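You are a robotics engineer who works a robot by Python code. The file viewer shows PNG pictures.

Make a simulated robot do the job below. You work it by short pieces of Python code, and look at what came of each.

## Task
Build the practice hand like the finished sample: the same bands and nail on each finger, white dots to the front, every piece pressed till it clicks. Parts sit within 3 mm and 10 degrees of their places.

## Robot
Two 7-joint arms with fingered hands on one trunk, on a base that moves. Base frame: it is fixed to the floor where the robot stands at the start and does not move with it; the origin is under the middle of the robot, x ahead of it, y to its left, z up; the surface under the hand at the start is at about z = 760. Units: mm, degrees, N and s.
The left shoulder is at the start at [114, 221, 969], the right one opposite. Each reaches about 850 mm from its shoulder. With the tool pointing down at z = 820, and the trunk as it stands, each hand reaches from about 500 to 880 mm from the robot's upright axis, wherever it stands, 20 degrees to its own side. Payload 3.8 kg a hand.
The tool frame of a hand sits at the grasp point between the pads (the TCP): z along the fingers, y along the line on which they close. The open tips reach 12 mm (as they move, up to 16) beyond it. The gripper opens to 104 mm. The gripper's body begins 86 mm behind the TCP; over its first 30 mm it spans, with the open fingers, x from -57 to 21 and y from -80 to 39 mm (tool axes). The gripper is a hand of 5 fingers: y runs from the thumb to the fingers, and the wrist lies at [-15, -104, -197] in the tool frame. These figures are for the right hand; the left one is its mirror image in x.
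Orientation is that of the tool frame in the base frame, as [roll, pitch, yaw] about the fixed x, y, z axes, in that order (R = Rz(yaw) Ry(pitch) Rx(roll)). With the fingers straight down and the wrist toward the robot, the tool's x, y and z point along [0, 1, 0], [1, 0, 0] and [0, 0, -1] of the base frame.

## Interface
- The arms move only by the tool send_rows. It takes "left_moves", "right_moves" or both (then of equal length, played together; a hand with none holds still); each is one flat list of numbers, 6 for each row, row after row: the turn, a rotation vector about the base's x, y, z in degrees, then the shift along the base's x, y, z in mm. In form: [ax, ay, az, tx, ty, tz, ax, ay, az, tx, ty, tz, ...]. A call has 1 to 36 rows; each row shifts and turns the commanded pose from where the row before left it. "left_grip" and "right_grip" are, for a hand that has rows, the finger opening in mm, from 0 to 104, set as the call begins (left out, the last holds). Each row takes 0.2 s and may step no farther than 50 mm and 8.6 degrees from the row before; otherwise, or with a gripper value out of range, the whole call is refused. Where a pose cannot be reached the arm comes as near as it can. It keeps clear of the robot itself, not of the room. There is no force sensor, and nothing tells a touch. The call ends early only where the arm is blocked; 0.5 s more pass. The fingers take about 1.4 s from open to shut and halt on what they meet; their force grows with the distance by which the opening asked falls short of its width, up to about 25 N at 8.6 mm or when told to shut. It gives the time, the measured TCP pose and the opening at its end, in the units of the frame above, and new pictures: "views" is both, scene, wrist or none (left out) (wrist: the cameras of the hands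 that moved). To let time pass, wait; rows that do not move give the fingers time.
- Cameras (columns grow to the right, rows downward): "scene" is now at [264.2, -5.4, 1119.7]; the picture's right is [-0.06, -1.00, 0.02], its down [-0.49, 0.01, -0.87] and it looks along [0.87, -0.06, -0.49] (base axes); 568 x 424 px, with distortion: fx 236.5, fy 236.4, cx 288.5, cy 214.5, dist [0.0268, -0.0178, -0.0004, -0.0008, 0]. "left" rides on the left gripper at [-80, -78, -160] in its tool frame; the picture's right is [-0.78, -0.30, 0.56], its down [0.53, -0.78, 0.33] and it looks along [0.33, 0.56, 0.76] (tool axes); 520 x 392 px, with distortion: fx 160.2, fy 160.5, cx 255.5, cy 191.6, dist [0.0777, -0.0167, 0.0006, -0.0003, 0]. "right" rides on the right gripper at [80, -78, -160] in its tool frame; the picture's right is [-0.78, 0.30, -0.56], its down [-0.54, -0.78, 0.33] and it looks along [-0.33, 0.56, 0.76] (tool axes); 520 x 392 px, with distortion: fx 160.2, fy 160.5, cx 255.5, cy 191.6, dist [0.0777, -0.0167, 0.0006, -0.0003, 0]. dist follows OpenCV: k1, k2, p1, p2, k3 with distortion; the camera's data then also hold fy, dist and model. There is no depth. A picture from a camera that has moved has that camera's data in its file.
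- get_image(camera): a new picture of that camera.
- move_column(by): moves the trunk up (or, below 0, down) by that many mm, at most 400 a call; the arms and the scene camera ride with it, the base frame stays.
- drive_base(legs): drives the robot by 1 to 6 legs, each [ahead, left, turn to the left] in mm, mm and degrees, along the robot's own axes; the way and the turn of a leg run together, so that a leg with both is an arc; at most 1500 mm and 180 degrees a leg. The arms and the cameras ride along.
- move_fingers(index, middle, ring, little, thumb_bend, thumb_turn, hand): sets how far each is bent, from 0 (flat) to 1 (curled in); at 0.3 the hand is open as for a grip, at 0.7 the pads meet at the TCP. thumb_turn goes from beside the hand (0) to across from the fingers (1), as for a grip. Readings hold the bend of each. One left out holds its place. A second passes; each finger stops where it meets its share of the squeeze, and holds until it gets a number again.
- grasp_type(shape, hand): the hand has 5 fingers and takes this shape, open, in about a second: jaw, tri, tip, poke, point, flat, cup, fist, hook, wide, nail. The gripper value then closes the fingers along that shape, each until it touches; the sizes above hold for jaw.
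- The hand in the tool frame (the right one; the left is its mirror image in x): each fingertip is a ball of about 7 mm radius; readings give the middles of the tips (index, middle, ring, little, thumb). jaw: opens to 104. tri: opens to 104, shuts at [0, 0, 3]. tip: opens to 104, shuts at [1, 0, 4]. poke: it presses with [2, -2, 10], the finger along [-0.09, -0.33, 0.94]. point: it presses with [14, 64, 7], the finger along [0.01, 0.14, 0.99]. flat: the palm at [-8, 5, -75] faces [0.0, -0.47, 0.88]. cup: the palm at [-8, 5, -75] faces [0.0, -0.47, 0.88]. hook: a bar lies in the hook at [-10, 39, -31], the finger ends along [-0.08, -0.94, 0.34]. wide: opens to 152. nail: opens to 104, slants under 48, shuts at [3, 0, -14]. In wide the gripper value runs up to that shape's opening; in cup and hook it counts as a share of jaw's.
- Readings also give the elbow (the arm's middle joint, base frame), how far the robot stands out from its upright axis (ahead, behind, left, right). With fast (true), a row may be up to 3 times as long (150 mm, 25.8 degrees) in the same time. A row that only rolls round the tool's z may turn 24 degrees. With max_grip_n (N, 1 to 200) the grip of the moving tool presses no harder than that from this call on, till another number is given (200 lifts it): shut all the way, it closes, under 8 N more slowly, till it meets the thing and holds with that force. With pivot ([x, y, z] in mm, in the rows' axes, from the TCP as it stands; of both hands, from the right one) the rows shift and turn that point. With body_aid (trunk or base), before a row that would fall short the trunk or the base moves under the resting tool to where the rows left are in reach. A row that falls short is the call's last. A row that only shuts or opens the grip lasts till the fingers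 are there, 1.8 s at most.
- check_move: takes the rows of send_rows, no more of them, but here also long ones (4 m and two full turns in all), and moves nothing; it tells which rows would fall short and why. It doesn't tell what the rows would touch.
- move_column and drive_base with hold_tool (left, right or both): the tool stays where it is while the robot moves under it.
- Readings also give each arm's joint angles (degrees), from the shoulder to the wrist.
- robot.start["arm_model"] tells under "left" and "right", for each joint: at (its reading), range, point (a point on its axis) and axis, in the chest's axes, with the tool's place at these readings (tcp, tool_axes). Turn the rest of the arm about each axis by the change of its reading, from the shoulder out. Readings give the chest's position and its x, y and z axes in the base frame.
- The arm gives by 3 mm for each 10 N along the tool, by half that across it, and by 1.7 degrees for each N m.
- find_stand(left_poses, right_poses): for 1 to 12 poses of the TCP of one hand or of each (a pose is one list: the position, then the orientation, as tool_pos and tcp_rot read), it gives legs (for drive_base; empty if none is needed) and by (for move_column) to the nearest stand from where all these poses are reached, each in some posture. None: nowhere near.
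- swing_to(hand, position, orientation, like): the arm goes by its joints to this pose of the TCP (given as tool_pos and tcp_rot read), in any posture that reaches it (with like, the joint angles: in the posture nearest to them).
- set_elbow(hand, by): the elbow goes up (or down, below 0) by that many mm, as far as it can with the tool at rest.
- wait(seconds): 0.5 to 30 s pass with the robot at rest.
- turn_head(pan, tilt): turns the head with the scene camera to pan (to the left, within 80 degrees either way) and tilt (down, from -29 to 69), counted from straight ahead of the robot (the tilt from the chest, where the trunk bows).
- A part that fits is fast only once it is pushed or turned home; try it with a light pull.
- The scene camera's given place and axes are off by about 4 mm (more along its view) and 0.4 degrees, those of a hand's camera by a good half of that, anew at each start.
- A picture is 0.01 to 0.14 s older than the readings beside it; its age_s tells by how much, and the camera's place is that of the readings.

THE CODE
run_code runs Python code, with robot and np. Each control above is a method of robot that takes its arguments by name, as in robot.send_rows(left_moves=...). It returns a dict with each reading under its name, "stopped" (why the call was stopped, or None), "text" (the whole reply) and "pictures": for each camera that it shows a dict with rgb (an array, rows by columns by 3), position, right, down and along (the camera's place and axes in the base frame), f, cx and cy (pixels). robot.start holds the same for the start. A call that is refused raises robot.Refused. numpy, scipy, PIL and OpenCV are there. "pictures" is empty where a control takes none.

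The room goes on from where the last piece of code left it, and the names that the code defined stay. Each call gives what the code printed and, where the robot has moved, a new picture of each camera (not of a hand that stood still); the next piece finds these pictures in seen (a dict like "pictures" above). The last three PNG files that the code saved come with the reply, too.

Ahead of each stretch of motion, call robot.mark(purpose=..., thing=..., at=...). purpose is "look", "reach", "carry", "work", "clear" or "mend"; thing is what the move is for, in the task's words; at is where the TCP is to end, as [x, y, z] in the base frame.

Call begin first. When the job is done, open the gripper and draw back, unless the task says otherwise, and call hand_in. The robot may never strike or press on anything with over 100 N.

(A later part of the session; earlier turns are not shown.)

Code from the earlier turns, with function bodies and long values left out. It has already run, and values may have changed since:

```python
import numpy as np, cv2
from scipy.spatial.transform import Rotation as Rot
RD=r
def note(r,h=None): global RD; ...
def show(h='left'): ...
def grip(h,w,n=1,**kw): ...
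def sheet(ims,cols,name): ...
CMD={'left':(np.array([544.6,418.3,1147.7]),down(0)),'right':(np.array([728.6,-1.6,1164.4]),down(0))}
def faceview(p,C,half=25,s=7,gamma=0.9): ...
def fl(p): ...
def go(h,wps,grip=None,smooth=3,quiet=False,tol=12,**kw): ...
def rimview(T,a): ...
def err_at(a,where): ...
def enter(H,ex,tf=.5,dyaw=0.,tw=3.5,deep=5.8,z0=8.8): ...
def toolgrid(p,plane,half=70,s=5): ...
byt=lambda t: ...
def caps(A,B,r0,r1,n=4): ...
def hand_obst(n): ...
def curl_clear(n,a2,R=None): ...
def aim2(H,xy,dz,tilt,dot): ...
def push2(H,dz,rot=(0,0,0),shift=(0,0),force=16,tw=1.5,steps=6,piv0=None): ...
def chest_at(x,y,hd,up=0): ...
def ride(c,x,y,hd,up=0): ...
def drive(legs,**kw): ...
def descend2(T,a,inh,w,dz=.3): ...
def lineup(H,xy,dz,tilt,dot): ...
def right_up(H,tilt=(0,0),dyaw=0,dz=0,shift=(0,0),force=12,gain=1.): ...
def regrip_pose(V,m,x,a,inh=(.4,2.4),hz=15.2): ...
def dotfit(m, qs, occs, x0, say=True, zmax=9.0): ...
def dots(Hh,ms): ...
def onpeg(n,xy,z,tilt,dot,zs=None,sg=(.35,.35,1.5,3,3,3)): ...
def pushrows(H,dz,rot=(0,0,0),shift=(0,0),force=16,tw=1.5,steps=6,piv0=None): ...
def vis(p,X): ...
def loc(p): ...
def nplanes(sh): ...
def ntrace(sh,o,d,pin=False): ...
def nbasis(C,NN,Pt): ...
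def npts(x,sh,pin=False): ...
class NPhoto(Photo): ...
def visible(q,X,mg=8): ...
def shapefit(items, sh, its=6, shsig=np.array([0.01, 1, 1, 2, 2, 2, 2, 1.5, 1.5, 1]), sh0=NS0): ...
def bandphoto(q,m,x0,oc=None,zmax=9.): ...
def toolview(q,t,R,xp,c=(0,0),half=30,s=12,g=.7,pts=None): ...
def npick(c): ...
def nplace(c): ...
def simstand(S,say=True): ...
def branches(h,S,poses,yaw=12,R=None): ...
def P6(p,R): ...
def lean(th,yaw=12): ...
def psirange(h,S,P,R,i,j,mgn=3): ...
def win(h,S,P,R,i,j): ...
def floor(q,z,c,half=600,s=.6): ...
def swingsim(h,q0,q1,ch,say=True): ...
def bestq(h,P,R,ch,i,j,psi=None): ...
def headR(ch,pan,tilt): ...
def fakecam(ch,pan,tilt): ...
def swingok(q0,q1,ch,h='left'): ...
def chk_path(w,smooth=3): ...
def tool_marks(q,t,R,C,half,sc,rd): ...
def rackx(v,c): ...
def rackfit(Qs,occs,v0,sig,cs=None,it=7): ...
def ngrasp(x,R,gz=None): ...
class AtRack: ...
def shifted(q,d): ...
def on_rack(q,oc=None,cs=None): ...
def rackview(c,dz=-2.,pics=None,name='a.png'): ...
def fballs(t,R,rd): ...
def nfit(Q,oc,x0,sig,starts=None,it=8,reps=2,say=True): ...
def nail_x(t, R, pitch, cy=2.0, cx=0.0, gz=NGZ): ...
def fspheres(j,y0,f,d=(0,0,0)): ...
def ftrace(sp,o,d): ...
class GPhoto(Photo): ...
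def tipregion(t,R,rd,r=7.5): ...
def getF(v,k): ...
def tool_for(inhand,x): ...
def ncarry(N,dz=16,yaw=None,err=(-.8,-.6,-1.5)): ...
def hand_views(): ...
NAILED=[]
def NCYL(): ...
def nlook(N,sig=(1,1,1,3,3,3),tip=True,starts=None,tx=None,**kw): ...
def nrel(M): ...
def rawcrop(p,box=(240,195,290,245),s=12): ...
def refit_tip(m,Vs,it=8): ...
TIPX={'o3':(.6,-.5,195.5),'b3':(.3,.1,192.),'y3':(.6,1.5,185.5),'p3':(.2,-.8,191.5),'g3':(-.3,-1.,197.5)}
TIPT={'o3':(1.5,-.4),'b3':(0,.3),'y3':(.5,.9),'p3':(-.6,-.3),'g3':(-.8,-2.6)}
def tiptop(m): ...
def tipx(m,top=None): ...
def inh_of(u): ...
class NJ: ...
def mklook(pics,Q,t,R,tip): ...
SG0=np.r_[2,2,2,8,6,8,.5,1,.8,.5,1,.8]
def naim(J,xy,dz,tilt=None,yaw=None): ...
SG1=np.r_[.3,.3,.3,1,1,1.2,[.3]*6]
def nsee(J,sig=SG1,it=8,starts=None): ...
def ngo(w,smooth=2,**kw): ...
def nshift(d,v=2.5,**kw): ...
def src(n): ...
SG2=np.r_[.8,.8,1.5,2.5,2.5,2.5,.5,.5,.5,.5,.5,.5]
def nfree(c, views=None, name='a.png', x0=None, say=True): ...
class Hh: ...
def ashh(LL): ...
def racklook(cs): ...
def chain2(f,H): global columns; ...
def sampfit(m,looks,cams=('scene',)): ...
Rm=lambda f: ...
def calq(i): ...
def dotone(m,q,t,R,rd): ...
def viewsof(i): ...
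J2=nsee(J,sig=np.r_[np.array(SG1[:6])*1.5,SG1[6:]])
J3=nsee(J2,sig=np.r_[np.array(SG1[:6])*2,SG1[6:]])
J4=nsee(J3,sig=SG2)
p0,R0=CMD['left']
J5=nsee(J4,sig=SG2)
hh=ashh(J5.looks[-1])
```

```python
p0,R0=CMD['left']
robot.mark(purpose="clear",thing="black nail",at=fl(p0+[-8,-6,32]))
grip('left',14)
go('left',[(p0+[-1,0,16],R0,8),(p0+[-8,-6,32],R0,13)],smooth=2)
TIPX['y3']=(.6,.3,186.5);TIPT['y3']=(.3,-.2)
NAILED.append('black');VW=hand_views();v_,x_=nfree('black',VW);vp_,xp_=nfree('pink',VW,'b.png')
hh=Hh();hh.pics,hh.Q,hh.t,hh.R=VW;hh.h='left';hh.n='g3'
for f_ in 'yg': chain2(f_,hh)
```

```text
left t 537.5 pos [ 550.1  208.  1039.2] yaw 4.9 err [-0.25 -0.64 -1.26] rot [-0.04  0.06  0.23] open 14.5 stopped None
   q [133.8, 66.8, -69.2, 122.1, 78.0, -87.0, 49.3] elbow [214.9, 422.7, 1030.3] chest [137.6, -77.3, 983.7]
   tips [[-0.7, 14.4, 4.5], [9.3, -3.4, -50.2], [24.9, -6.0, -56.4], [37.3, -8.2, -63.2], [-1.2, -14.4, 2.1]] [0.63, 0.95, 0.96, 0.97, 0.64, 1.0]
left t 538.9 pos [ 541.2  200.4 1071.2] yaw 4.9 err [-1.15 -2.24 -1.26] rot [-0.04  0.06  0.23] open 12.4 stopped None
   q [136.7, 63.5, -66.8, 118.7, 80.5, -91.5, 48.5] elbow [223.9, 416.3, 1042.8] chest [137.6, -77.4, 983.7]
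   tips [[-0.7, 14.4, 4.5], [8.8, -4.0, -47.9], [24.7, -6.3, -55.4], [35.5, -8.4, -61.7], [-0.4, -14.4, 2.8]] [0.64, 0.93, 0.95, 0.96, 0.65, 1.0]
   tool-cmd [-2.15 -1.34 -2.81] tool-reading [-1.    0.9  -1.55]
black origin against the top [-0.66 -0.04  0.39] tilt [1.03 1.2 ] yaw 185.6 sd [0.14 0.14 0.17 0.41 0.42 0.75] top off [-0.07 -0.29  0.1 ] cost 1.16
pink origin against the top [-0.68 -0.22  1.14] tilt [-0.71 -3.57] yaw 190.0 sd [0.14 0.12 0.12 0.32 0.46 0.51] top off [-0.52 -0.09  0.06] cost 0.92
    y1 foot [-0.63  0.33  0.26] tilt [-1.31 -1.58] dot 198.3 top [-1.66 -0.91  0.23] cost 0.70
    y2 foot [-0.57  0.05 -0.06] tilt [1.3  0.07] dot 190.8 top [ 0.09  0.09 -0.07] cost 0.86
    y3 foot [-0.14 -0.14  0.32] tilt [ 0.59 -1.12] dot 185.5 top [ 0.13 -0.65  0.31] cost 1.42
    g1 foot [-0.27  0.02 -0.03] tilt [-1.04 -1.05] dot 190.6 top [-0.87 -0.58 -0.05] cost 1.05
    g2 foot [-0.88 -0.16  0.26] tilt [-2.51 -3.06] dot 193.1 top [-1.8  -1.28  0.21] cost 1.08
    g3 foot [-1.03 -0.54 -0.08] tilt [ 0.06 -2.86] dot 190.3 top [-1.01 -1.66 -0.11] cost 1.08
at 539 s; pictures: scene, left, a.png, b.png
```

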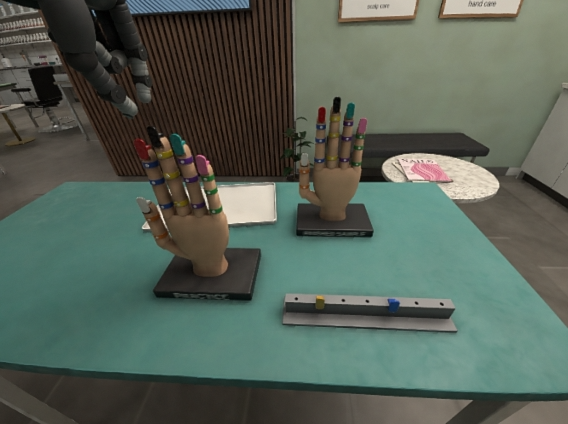

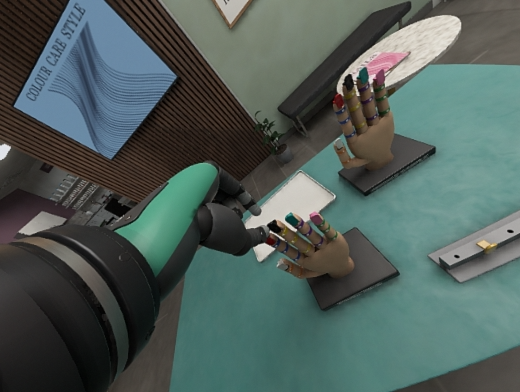

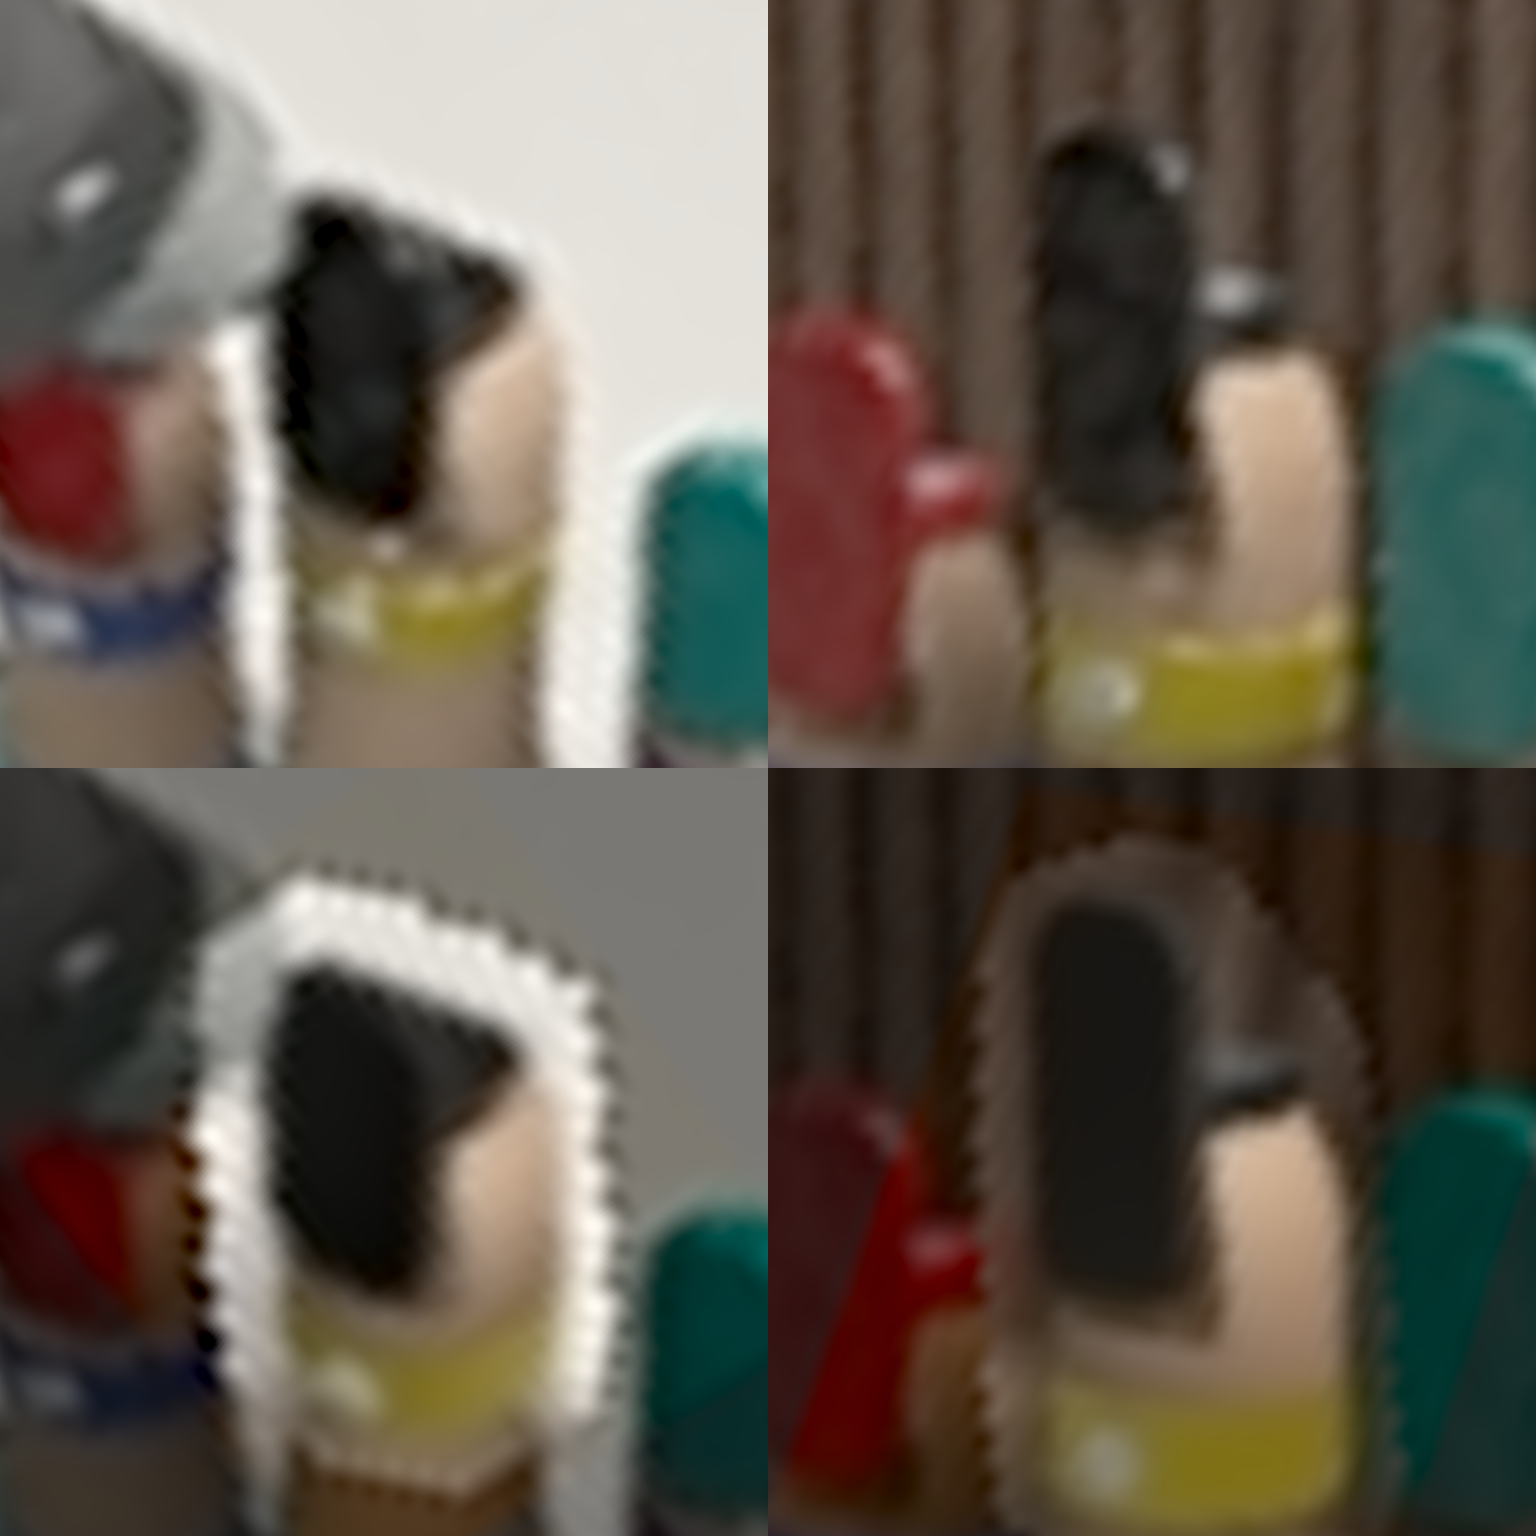

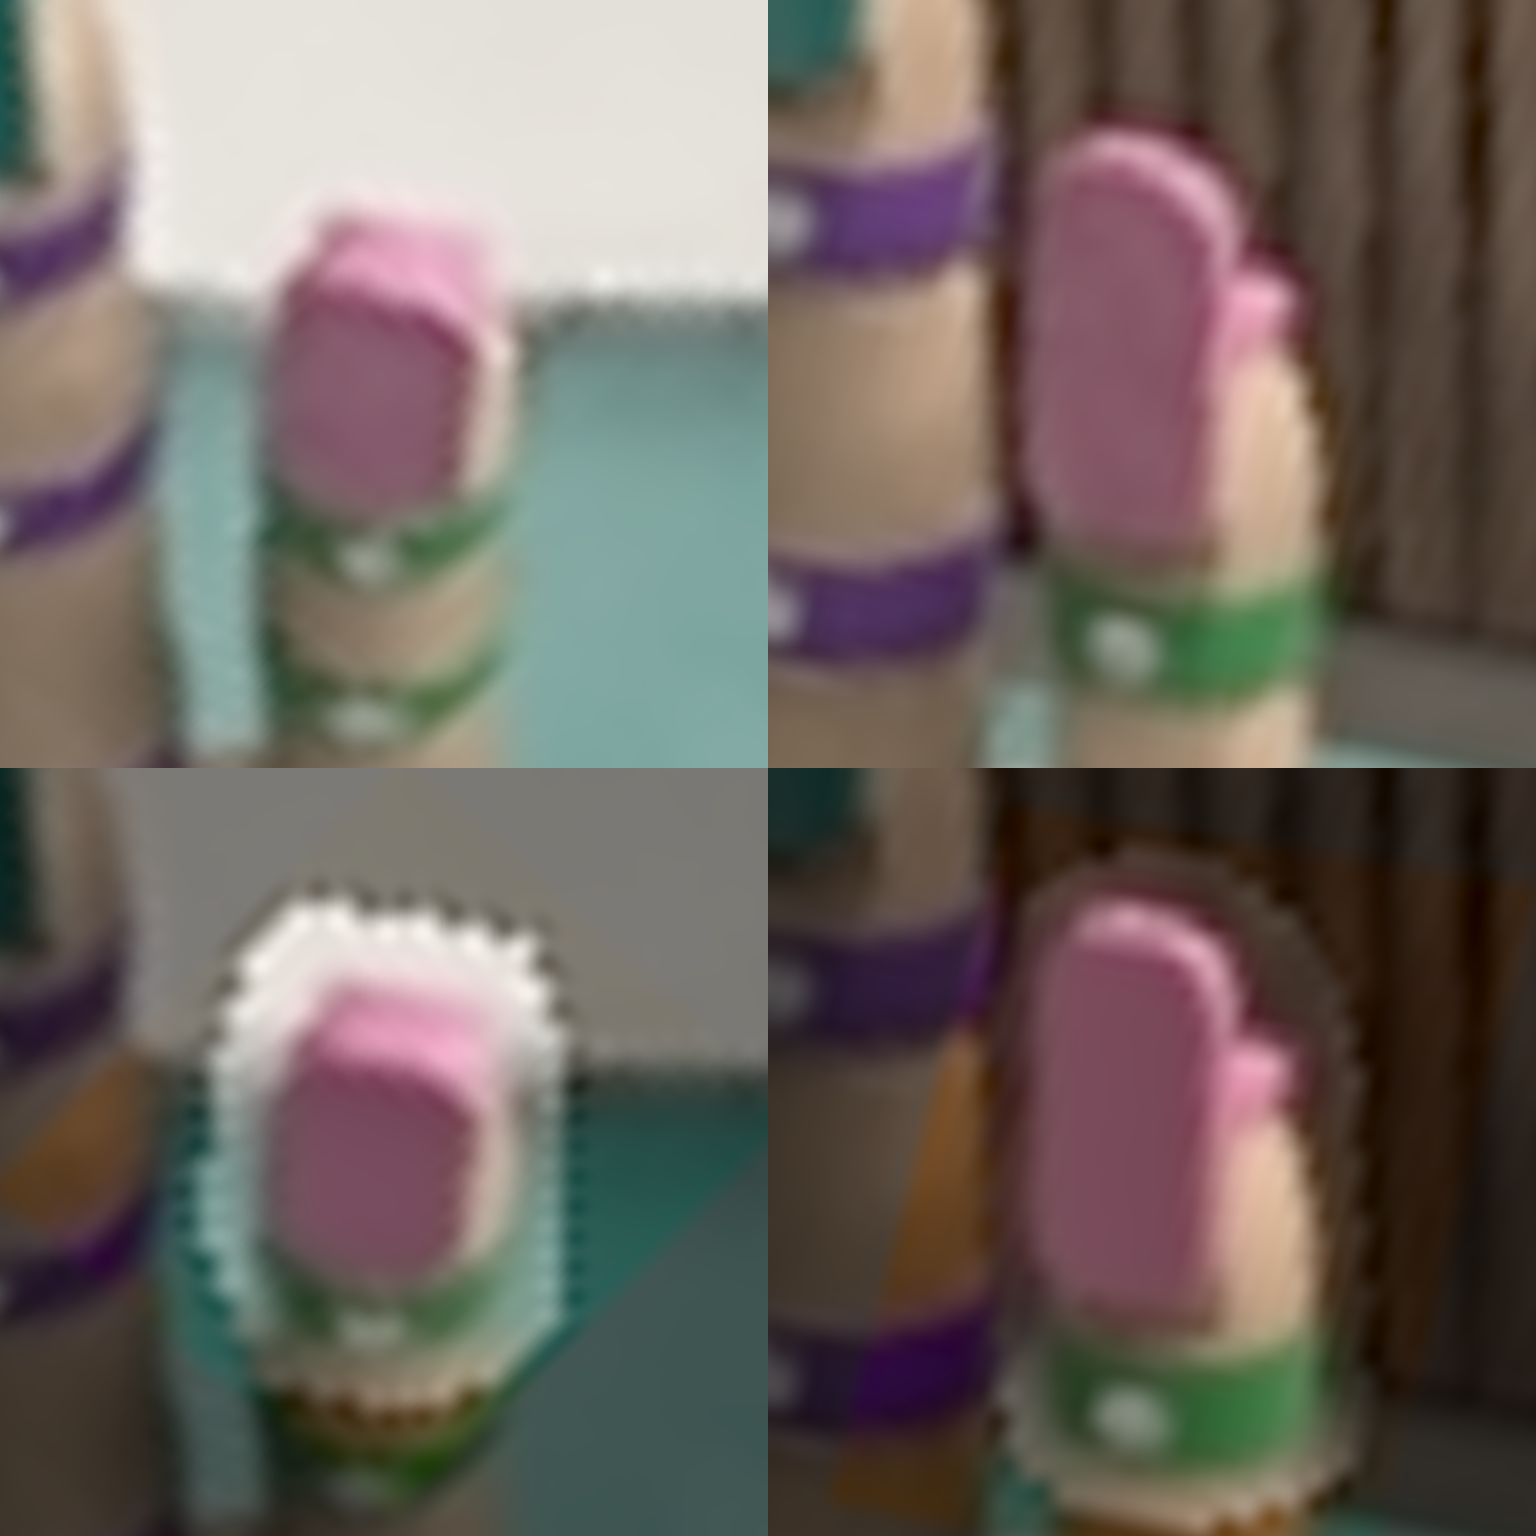

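```python
UP_=np.r_[-1.5,7.3,17.9,13.5,-1.,0.]
xg=np.r_[tiptop('g3')+[-.8,-.2,.8],0,-2.,192.];t1,R1=tool_for(inh_of(UP_),xg);cg=t1-np.array([-.6,-.6,-2.7]);print(cg,R1)
robot.mark(purpose="mend",thing="little finger with the pink nail",at=fl(cg))
R0=CMD['left'][1];Rm=Rot.from_matrix([R0,R1]).mean([.3,.7]).as_matrix()
ngo([(np.r_[cg[0]-6,cg[1]+2,1066],Rm,22),(cg+[-1,-1,22],R1,18),(cg,R1,7)],smooth=2)
VW2=hand_views();pics,Q,t,R=VW2;print('nail origin in the tool frame',R.T@(xg[:3]-t))
sheet([faceview(q_,xg[:3]+[-5,-1,8],32,12,.65) for q_ in Q],2,'a.png')
```

```text
[ 559.18  154.84 1002.43] [[-0.21  0.95  0.23]
 [ 0.98  0.2   0.07]
 [ 0.02  0.24 -0.97]]
9 rows: every row is in reach | model: arm clearance 171, ik err 0.2, lowest elbow 1044, margin 19, max step 5, q end [133.  57. -74. 125.  71. -94.  66.] elbow [ 261.  401. 1044.]
left t 541.1 pos [ 558.4  153.9 1001.5] yaw 11.8 err [-0.78 -0.94 -0.93] rot [0.04 0.02 0.  ] open 12.4 stopped None
   q [132.3, 56.7, -73.8, 125.4, 70.6, -93.4, 66.6] elbow [260.8, 402.4, 1041.0] chest [135.9, -77.9, 985.7]
   tips [[-0.7, 14.4, 4.5], [8.8, -4.0, -47.9], [24.7, -6.3, -55.4], [35.5, -8.4, -61.7], [-0.4, -14.4, 2.8]] [0.64, 0.93, 0.95, 0.96, 0.65, 1.0]
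   tool-cmd [ 0.21 -1.13 -4.3 ] tool-reading [ 0.99 -0.19 -3.37]
nail origin in the tool frame [-0.78  6.96 16.22]
at 541 s; pictures: scene, left, a.png
```

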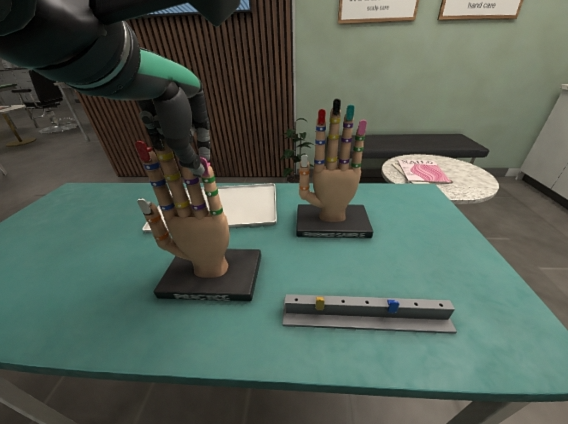

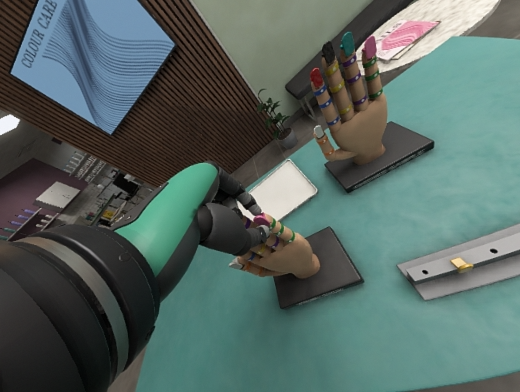

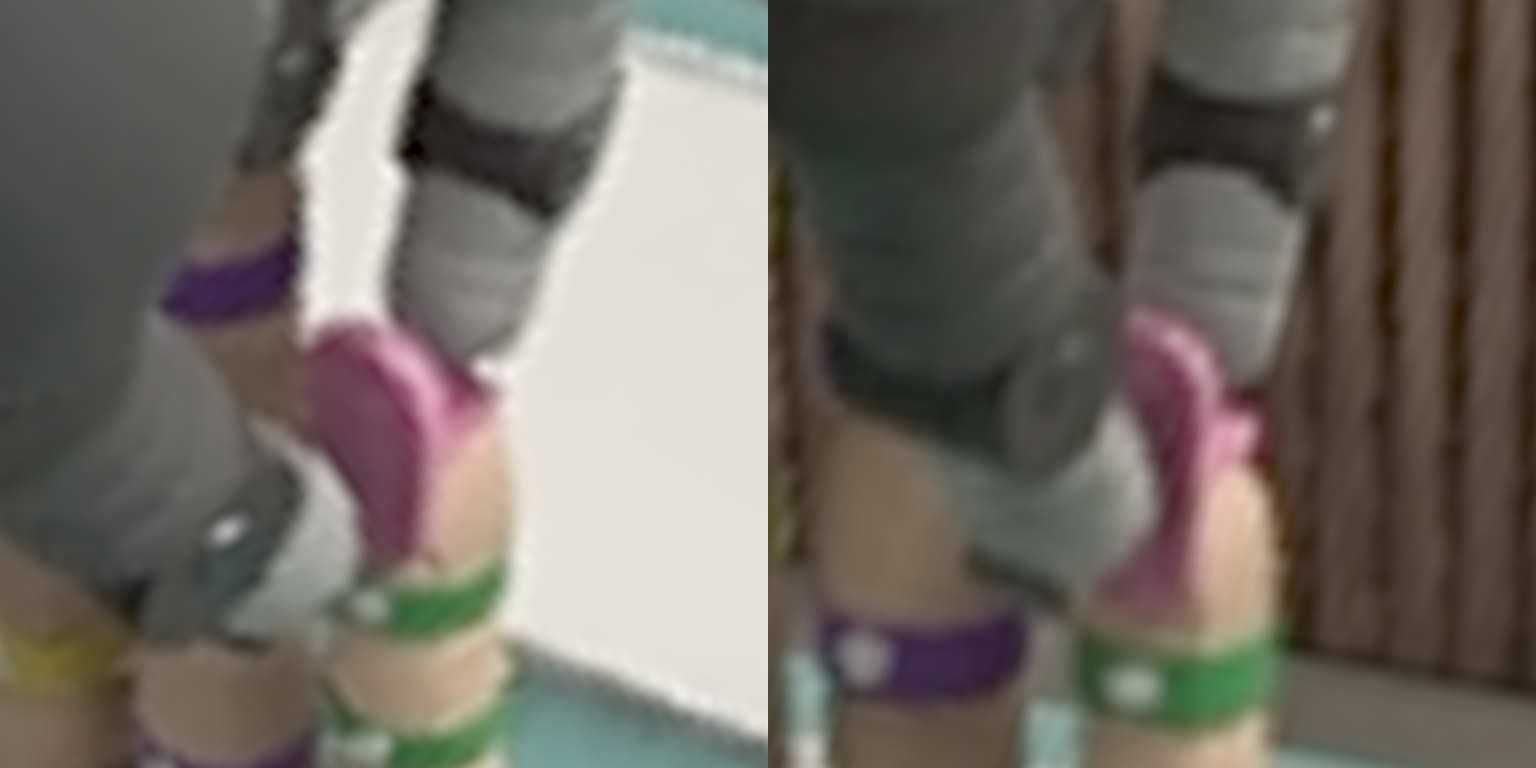

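```python
p0,R0=CMD['left'];d_=np.array([0,.6,1.2])
r=robot.send_rows(left_moves=[0,0,0,*d_],left_grip=0.,max_grip_n=8);CMD['left']=(p0+d_,R0);note(r,'left');show()
p0,R0=CMD['left']
go('left',[(p0+[0.3,.5,-2.5],R0,1.3),(p0+[1.3,2.4,-4.5],R0,.9)],smooth=1)
LL=mklook(*hand_views(),True);T_=np.array(RD['left_fingertips'])
JG=NJ('pink',[LL],np.r_[-1.2,7.3,17.,13.5,-1,0,-1.3,0,-1,0,1,-.5],SG0,(T_[4,1],T_[0,1]));JG.pic(plain=True)
o_=chain2('g',ashh(LL))
```

```text
left t 541.8 pos [ 558.3  155.2 1003.2] yaw 11.8 err [-0.88 -0.24 -0.43] rot [-0.06  0.    0.  ] open 0.2 stopped None
   q [132.4, 56.8, -73.6, 125.2, 70.7, -93.5, 66.3] elbow [259.1, 406.5, 1044.7] chest [135.9, -77.8, 985.7]
   tips [[-1.5, 7.5, 5.0], [8.8, -4.0, -47.9], [24.7, -6.3, -55.4], [35.5, -8.4, -61.7], [-0.4, -7.9, 3.4]] [0.67, 0.93, 0.95, 0.96, 0.7, 1.0]
left t 543.4 pos [ 559.5  156.9 1002.2] yaw 11.8 err [-0.98 -0.94  3.07] rot [-0.05 -0.51 -0.01] open 0.9 stopped None
   q [132.0, 57.3, -73.6, 125.5, 70.2, -93.0, 66.2] elbow [257.1, 405.1, 1042.1] chest [136.2, -76.9, 985.6]
   tips [[-1.4, 7.4, 4.6], [8.7, -2.6, -57.7], [25.1, -4.5, -64.8], [36.7, -5.9, -70.3], [-0.2, -7.0, 2.2]] [0.69, 1.0, 1.0, 1.0, 0.71, 1.0]
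   tool-cmd [-1.32 -1.66 -0.12] tool-reading [-0.35 -0.72 -3.2 ]
pink in hand [-1.58  7.6  18.83] pitch roll yaw [12.82  0.66 -1.01] sd [0.11 0.11 0.14 0.37 0.48 0.5 ] fingers [-0.58 -0.46 -1.21 -0.04  1.67 -0.23] shift [-0.26 -0.22  0.51] cost 1.14
    top off [ 0.73  1.29 -1.12] | PIN END against hole [-0.14  0.49] origin [-0.3   0.45] dz 0.5 tilt [-1.51 -0.41] yaw 190.9
    g1 foot [ 0.99  0.66 -1.17] tilt [-0.67  0.16] dot 190.0 top [ 0.61  0.76 -1.17] cost 1.03
    g2 foot [ 0.69  0.81 -1.04] tilt [-2.48 -0.58] dot 191.3 top [-0.22  0.59 -1.06] cost 1.41
    g3 foot [-0.79  0.34 -0.27] tilt [-0.28 -3.52] dot 191.7 top [-0.9  -1.04 -0.31] cost 0.86
at 543 s; pictures: scene, left, a.png
```

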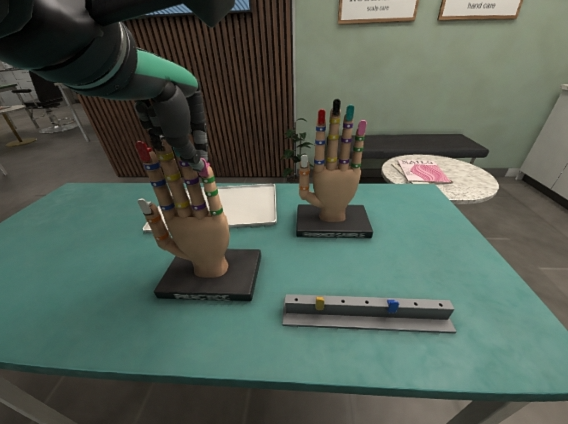

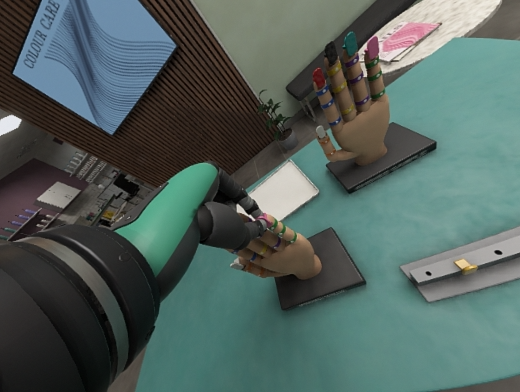

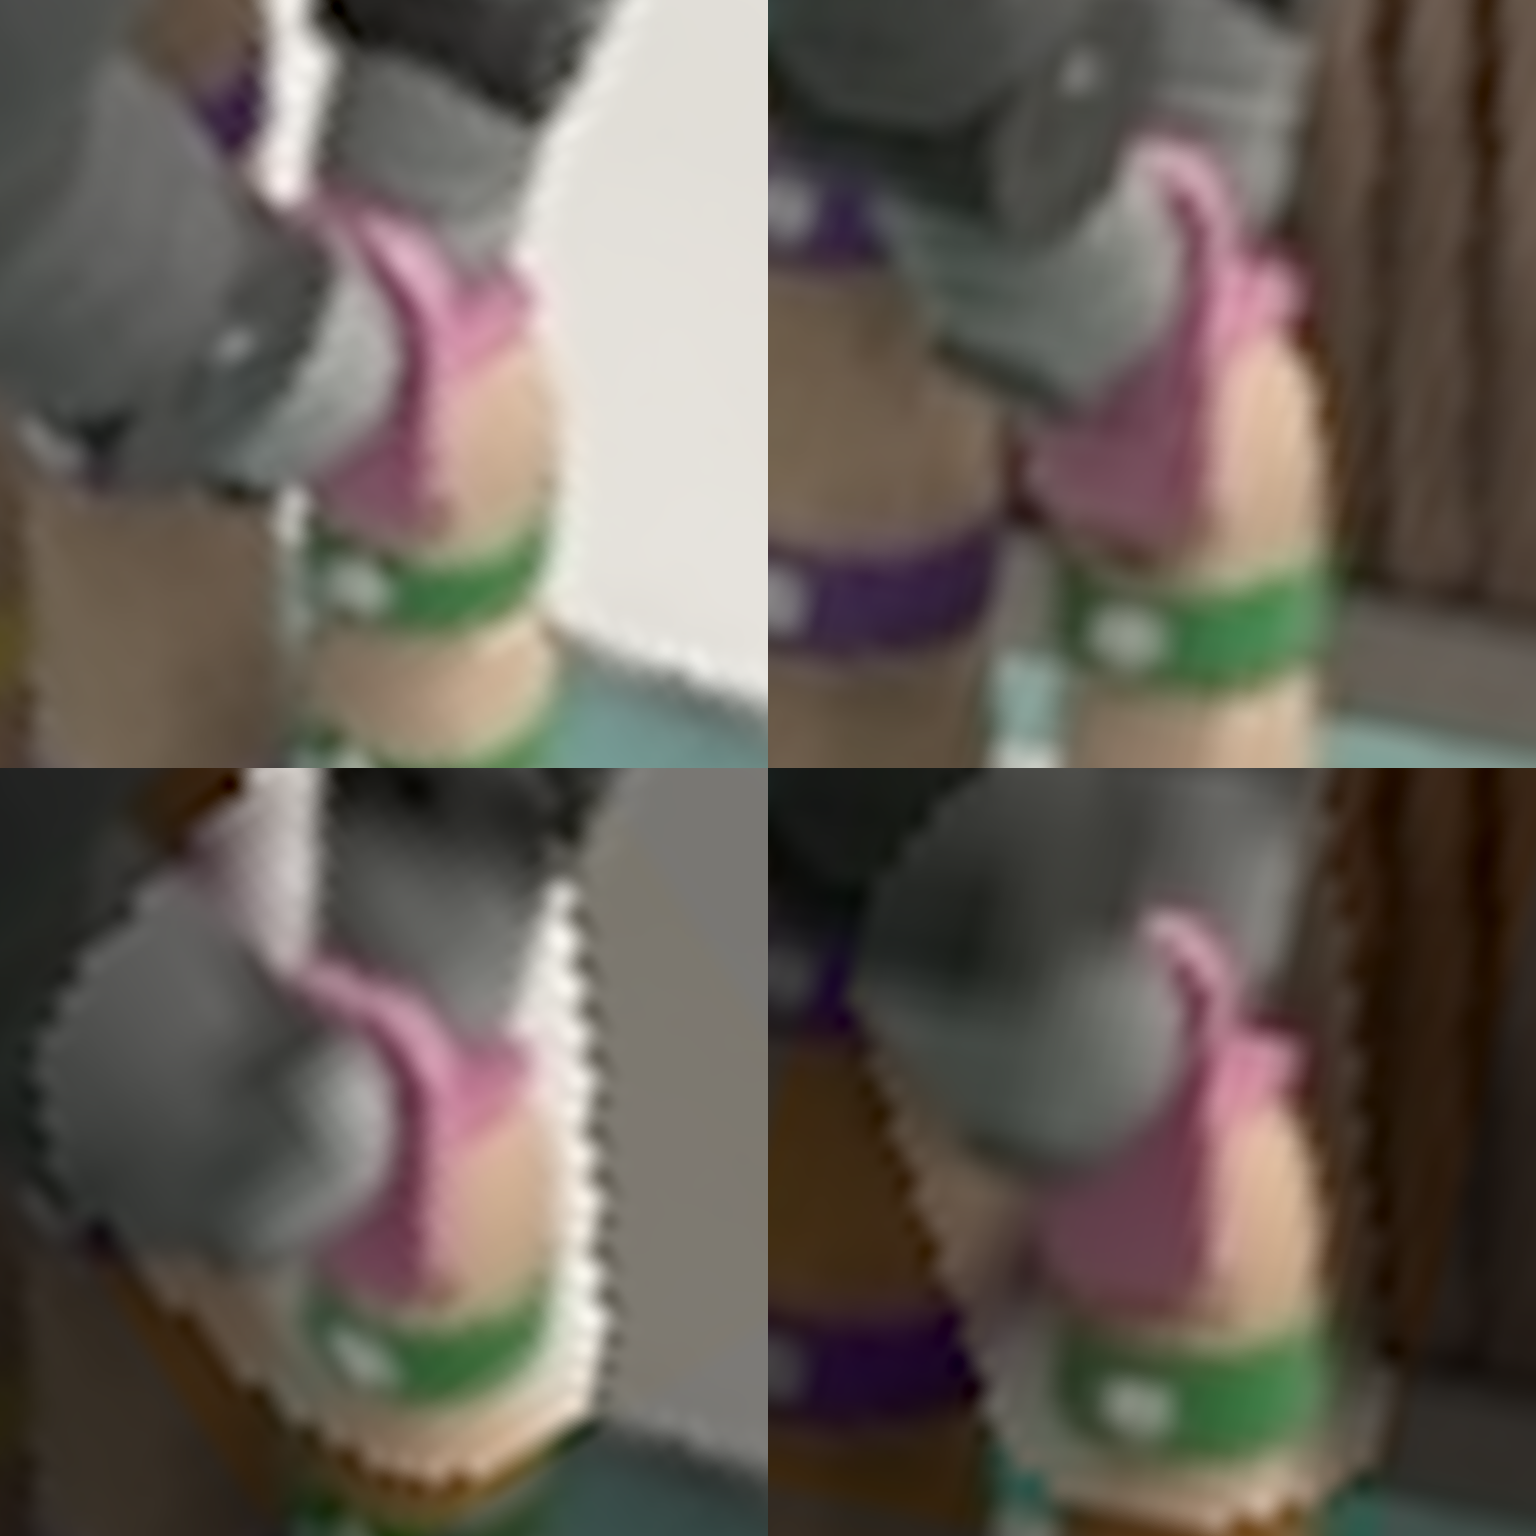

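```python
p0,R0=CMD['left']
go('left',[(p0+[1.5,1.3,-2.0],R0,.95),(p0+[1.5,1.3,-2.05],R0,.05),(p0+[.6,0.4,3.2],R0,1.8)],smooth=1)
LL=mklook(*hand_views(),True)
JG2=NJ('pink',[LL],JG.u,SG2,JG.y0);o_=chain2('g',ashh(LL));JG2.pic(plain=True)
```

```text
left t 545.3 pos [ 559.6  156.4 1001.7] yaw 11.8 err [-1.48 -1.84 -0.63] rot [-0.02 -0.19 -0.  ] open 0.9 stopped None
   q [132.0, 57.1, -73.5, 125.2, 70.5, -93.3, 66.0] elbow [259.6, 403.2, 1044.2] chest [136.4, -76.6, 985.6]
   tips [[-1.4, 7.4, 4.6], [8.6, -2.3, -58.4], [25.1, -4.5, -64.8], [36.7, -5.9, -70.3], [0.7, -6.9, 2.5]] [0.69, 1.0, 1.0, 1.0, 0.71, 1.0]
   tool-cmd [-1.79 -2.16 -2.31] tool-reading [-0.31 -0.32 -1.68]
pink in hand [-1.74  7.21 18.52] pitch roll yaw [13.37  0.02 -1.85] sd [0.1  0.11 0.14 0.43 0.44 0.54] fingers [-0.59 -0.29 -1.61 -0.04  1.58  0.11] shift [-0.03  0.11 -0.29] cost 1.15
    top off [ 0.62  1.15 -0.26] | PIN END against hole [-0.48  0.34] origin [-0.54  0.24] dz 0.8 tilt [-0.57 -0.94] yaw 190.1
    g1 foot [ 1.27  0.72 -1.58] tilt [-0.8   0.61] dot 189.8 top [ 0.81  1.08 -1.59] cost 1.01
    g2 foot [ 0.78  0.87 -0.89] tilt [-2.16 -0.33] dot 191.4 top [-0.01  0.74 -0.91] cost 1.41
    g3 foot [-0.5   0.42 -0.07] tilt [-1.49 -2.95] dot 190.8 top [-1.08 -0.73 -0.11] cost 0.89
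at 545 s; pictures: scene, a.png
```

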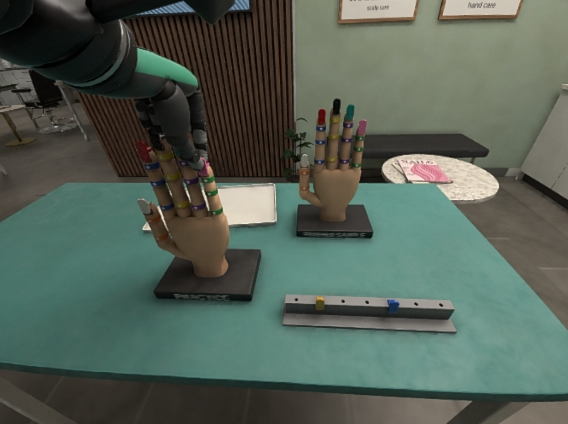

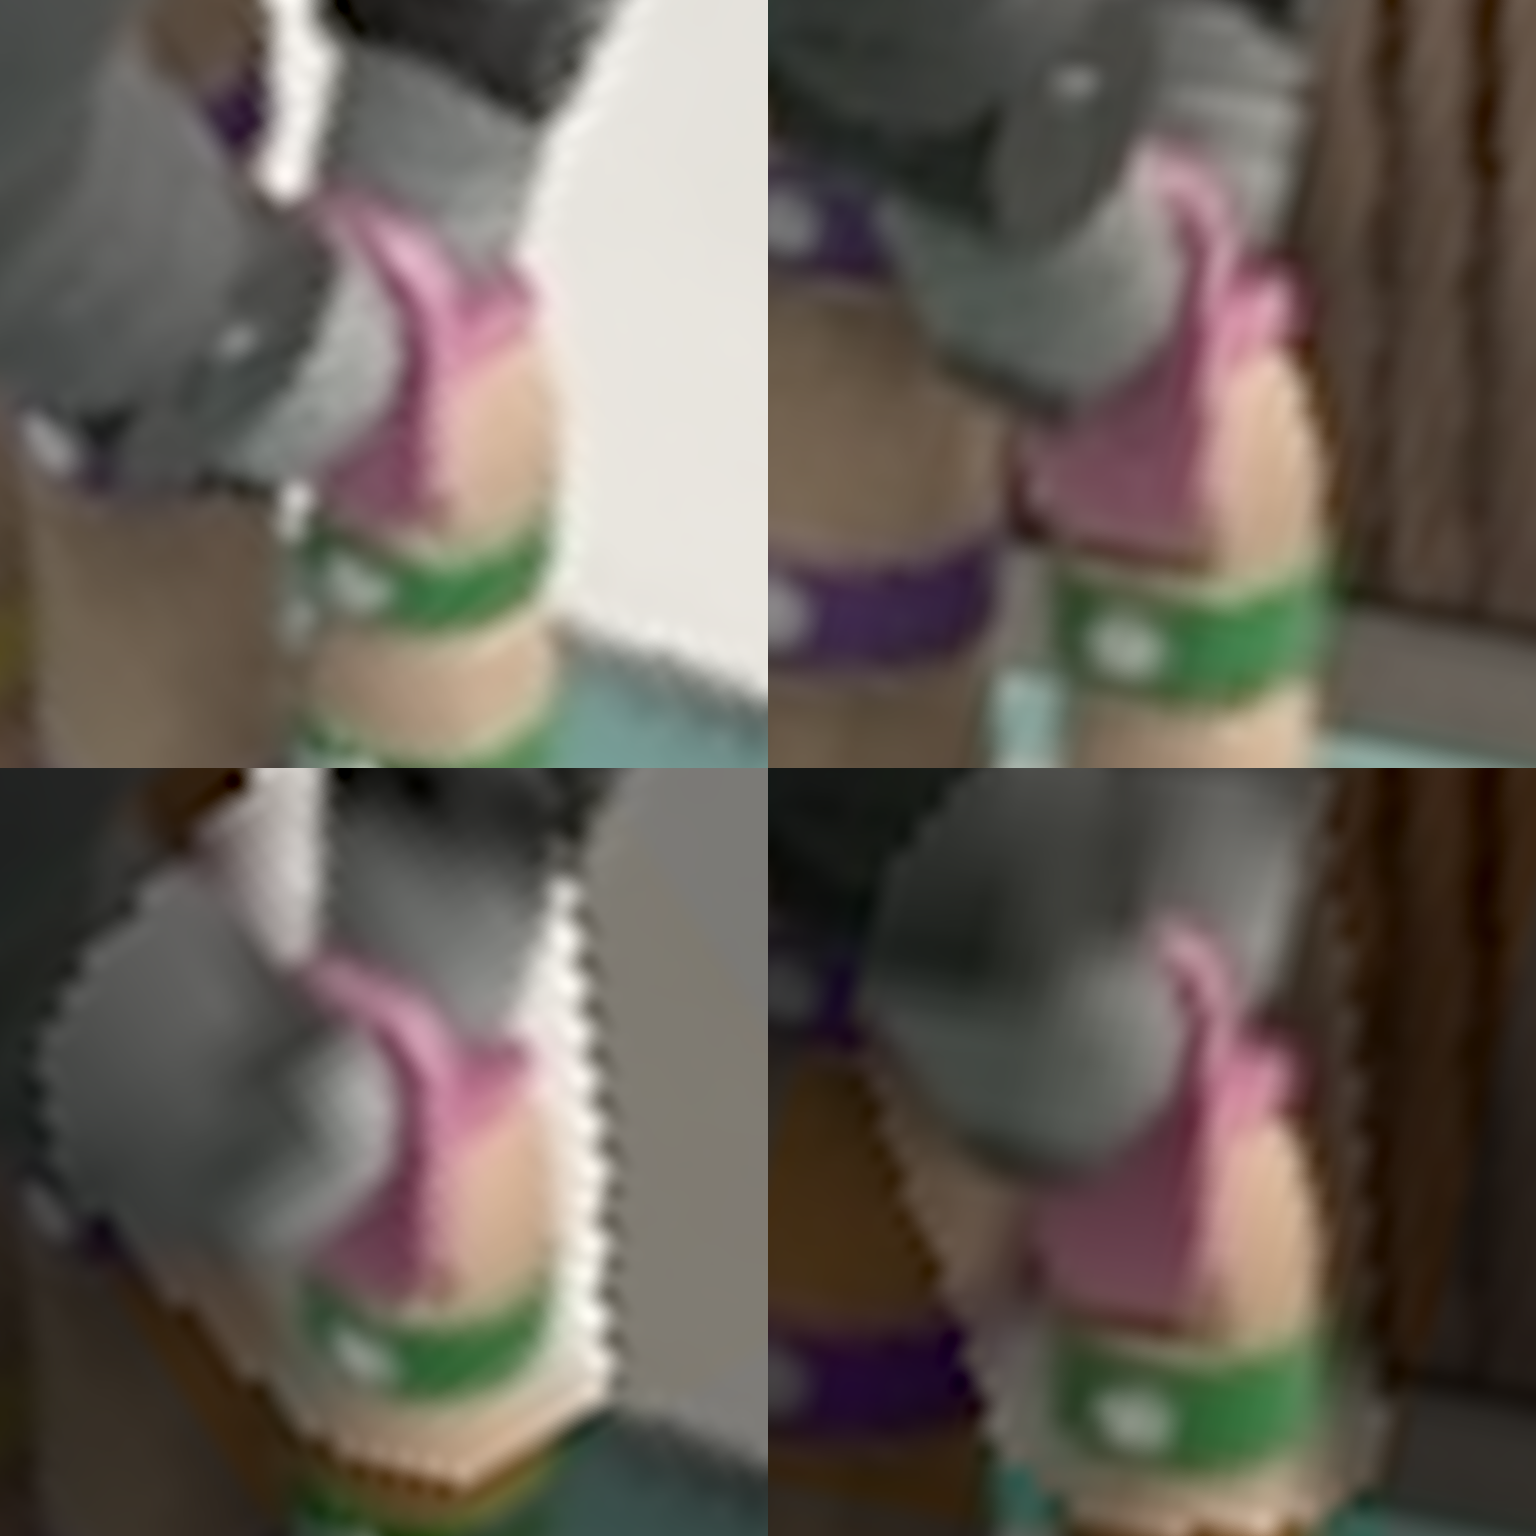

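```python
p0,R0=CMD['left']
robot.mark(purpose="clear",thing="little finger with the pink nail",at=fl(p0+[-45,0,48]))
grip('left',14)
go('left',[(p0+[-2,-2,16],R0,8),(p0+[-14,-4,36],R0,15),(p0+[-45,0,48],R0,22)],smooth=2)
TIPX['g3']=(-.7,-.8,195.);TIPT['g3']=(0,-1.5)
VW=hand_views();vp_,xp_=nfree('pink',VW,'b.png')
hh=Hh();hh.pics,hh.Q,hh.t,hh.R=VW;hh.h='left';hh.n='g3'
for f_ in 'gpy': chain2(f_,hh)
```

```text
left t 546.8 pos [ 560.   156.4 1001.4] yaw 11.8 err [-1.08 -1.84 -0.93] rot [-0.04 -0.09 -0.  ] open 13.3 stopped None
   q [131.9, 57.0, -73.5, 125.1, 70.4, -93.2, 65.9] elbow [259.6, 403.2, 1044.2] chest [136.3, -76.6, 985.7]
   tips [[-1.1, 13.8, 4.2], [7.4, -4.2, -48.5], [25.3, -6.8, -56.5], [35.7, -8.2, -63.0], [-0.6, -14.2, 2.6]] [0.63, 0.94, 0.96, 0.97, 0.64, 1.0]
left t 548.7 pos [ 516.3  157.2 1050.3] yaw 11.8 err [ 0.22 -1.04 -0.03] rot [-0.11 -0.21 -0.  ] open 13.3 stopped None
   q [138.6, 57.7, -68.5, 125.4, 79.3, -99.7, 65.1] elbow [247.1, 405.5, 1061.5] chest [136.5, -76.5, 985.3]
   tips [[-1.1, 13.8, 4.2], [8.0, -4.7, -47.5], [25.3, -6.8, -56.5], [35.9, -8.9, -62.0], [0.4, -14.9, 2.9]] [0.63, 0.93, 0.95, 0.96, 0.64, 1.0]
   tool-cmd [ 0.46 -1.93 -3.13] tool-reading [ 0.24 -0.89 -3.11]
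pink origin against the top [-0.47 -0.15  1.26] tilt [-2.63 -2.93] yaw 189.3 sd [0.16 0.14 0.15 0.34 0.43 0.49] top off [ 0.23  0.68 -0.61] cost 1.10
    g1 foot [ 0.25  0.17 -0.85] tilt [0.22 0.76] dot 191.4 top [ 0.38  0.61 -0.86] cost 1.25
    g2 foot [-0.05  0.43 -0.86] tilt [-0.05  0.6 ] dot 193.3 top [-0.07  0.65 -0.86] cost 1.66
    g3 foot [-0.61  0.47 -0.22] tilt [-0.22 -3.  ] dot 191.7 top [-0.69 -0.7  -0.25] cost 1.20
    p1 foot [-0.3   0.32  0.39] tilt [-0.46 -1.75] dot 190.3 top [-0.63 -0.97  0.36] cost 1.00
    p2 foot [ 0.27 -0.02  0.54] tilt [-1.23 -1.94] dot 186.1 top [-0.31 -0.93  0.52] cost 1.05
    p3 foot [ 0.71 -0.11  0.33] tilt [-0.82 -2.17] dot 189.9 top [ 0.35 -1.05  0.31] cost 1.38
    y1 foot [ 0.11  1.05 -0.75] tilt [-0.9  -0.15] dot 199.1 top [-0.59  0.93 -0.76] cost 0.62
    y2 foot [-0.82 -0.41  0.49] tilt [-0.86 -1.12] dot 189.2 top [-1.25 -0.98  0.48] cost 0.63
    y3 foot [0.26 0.3  0.52] tilt [-1.42 -3.89] dot 185.1 top [-0.39 -1.47  0.45] cost 1.08
at 549 s; pictures: scene, left, b.png
```

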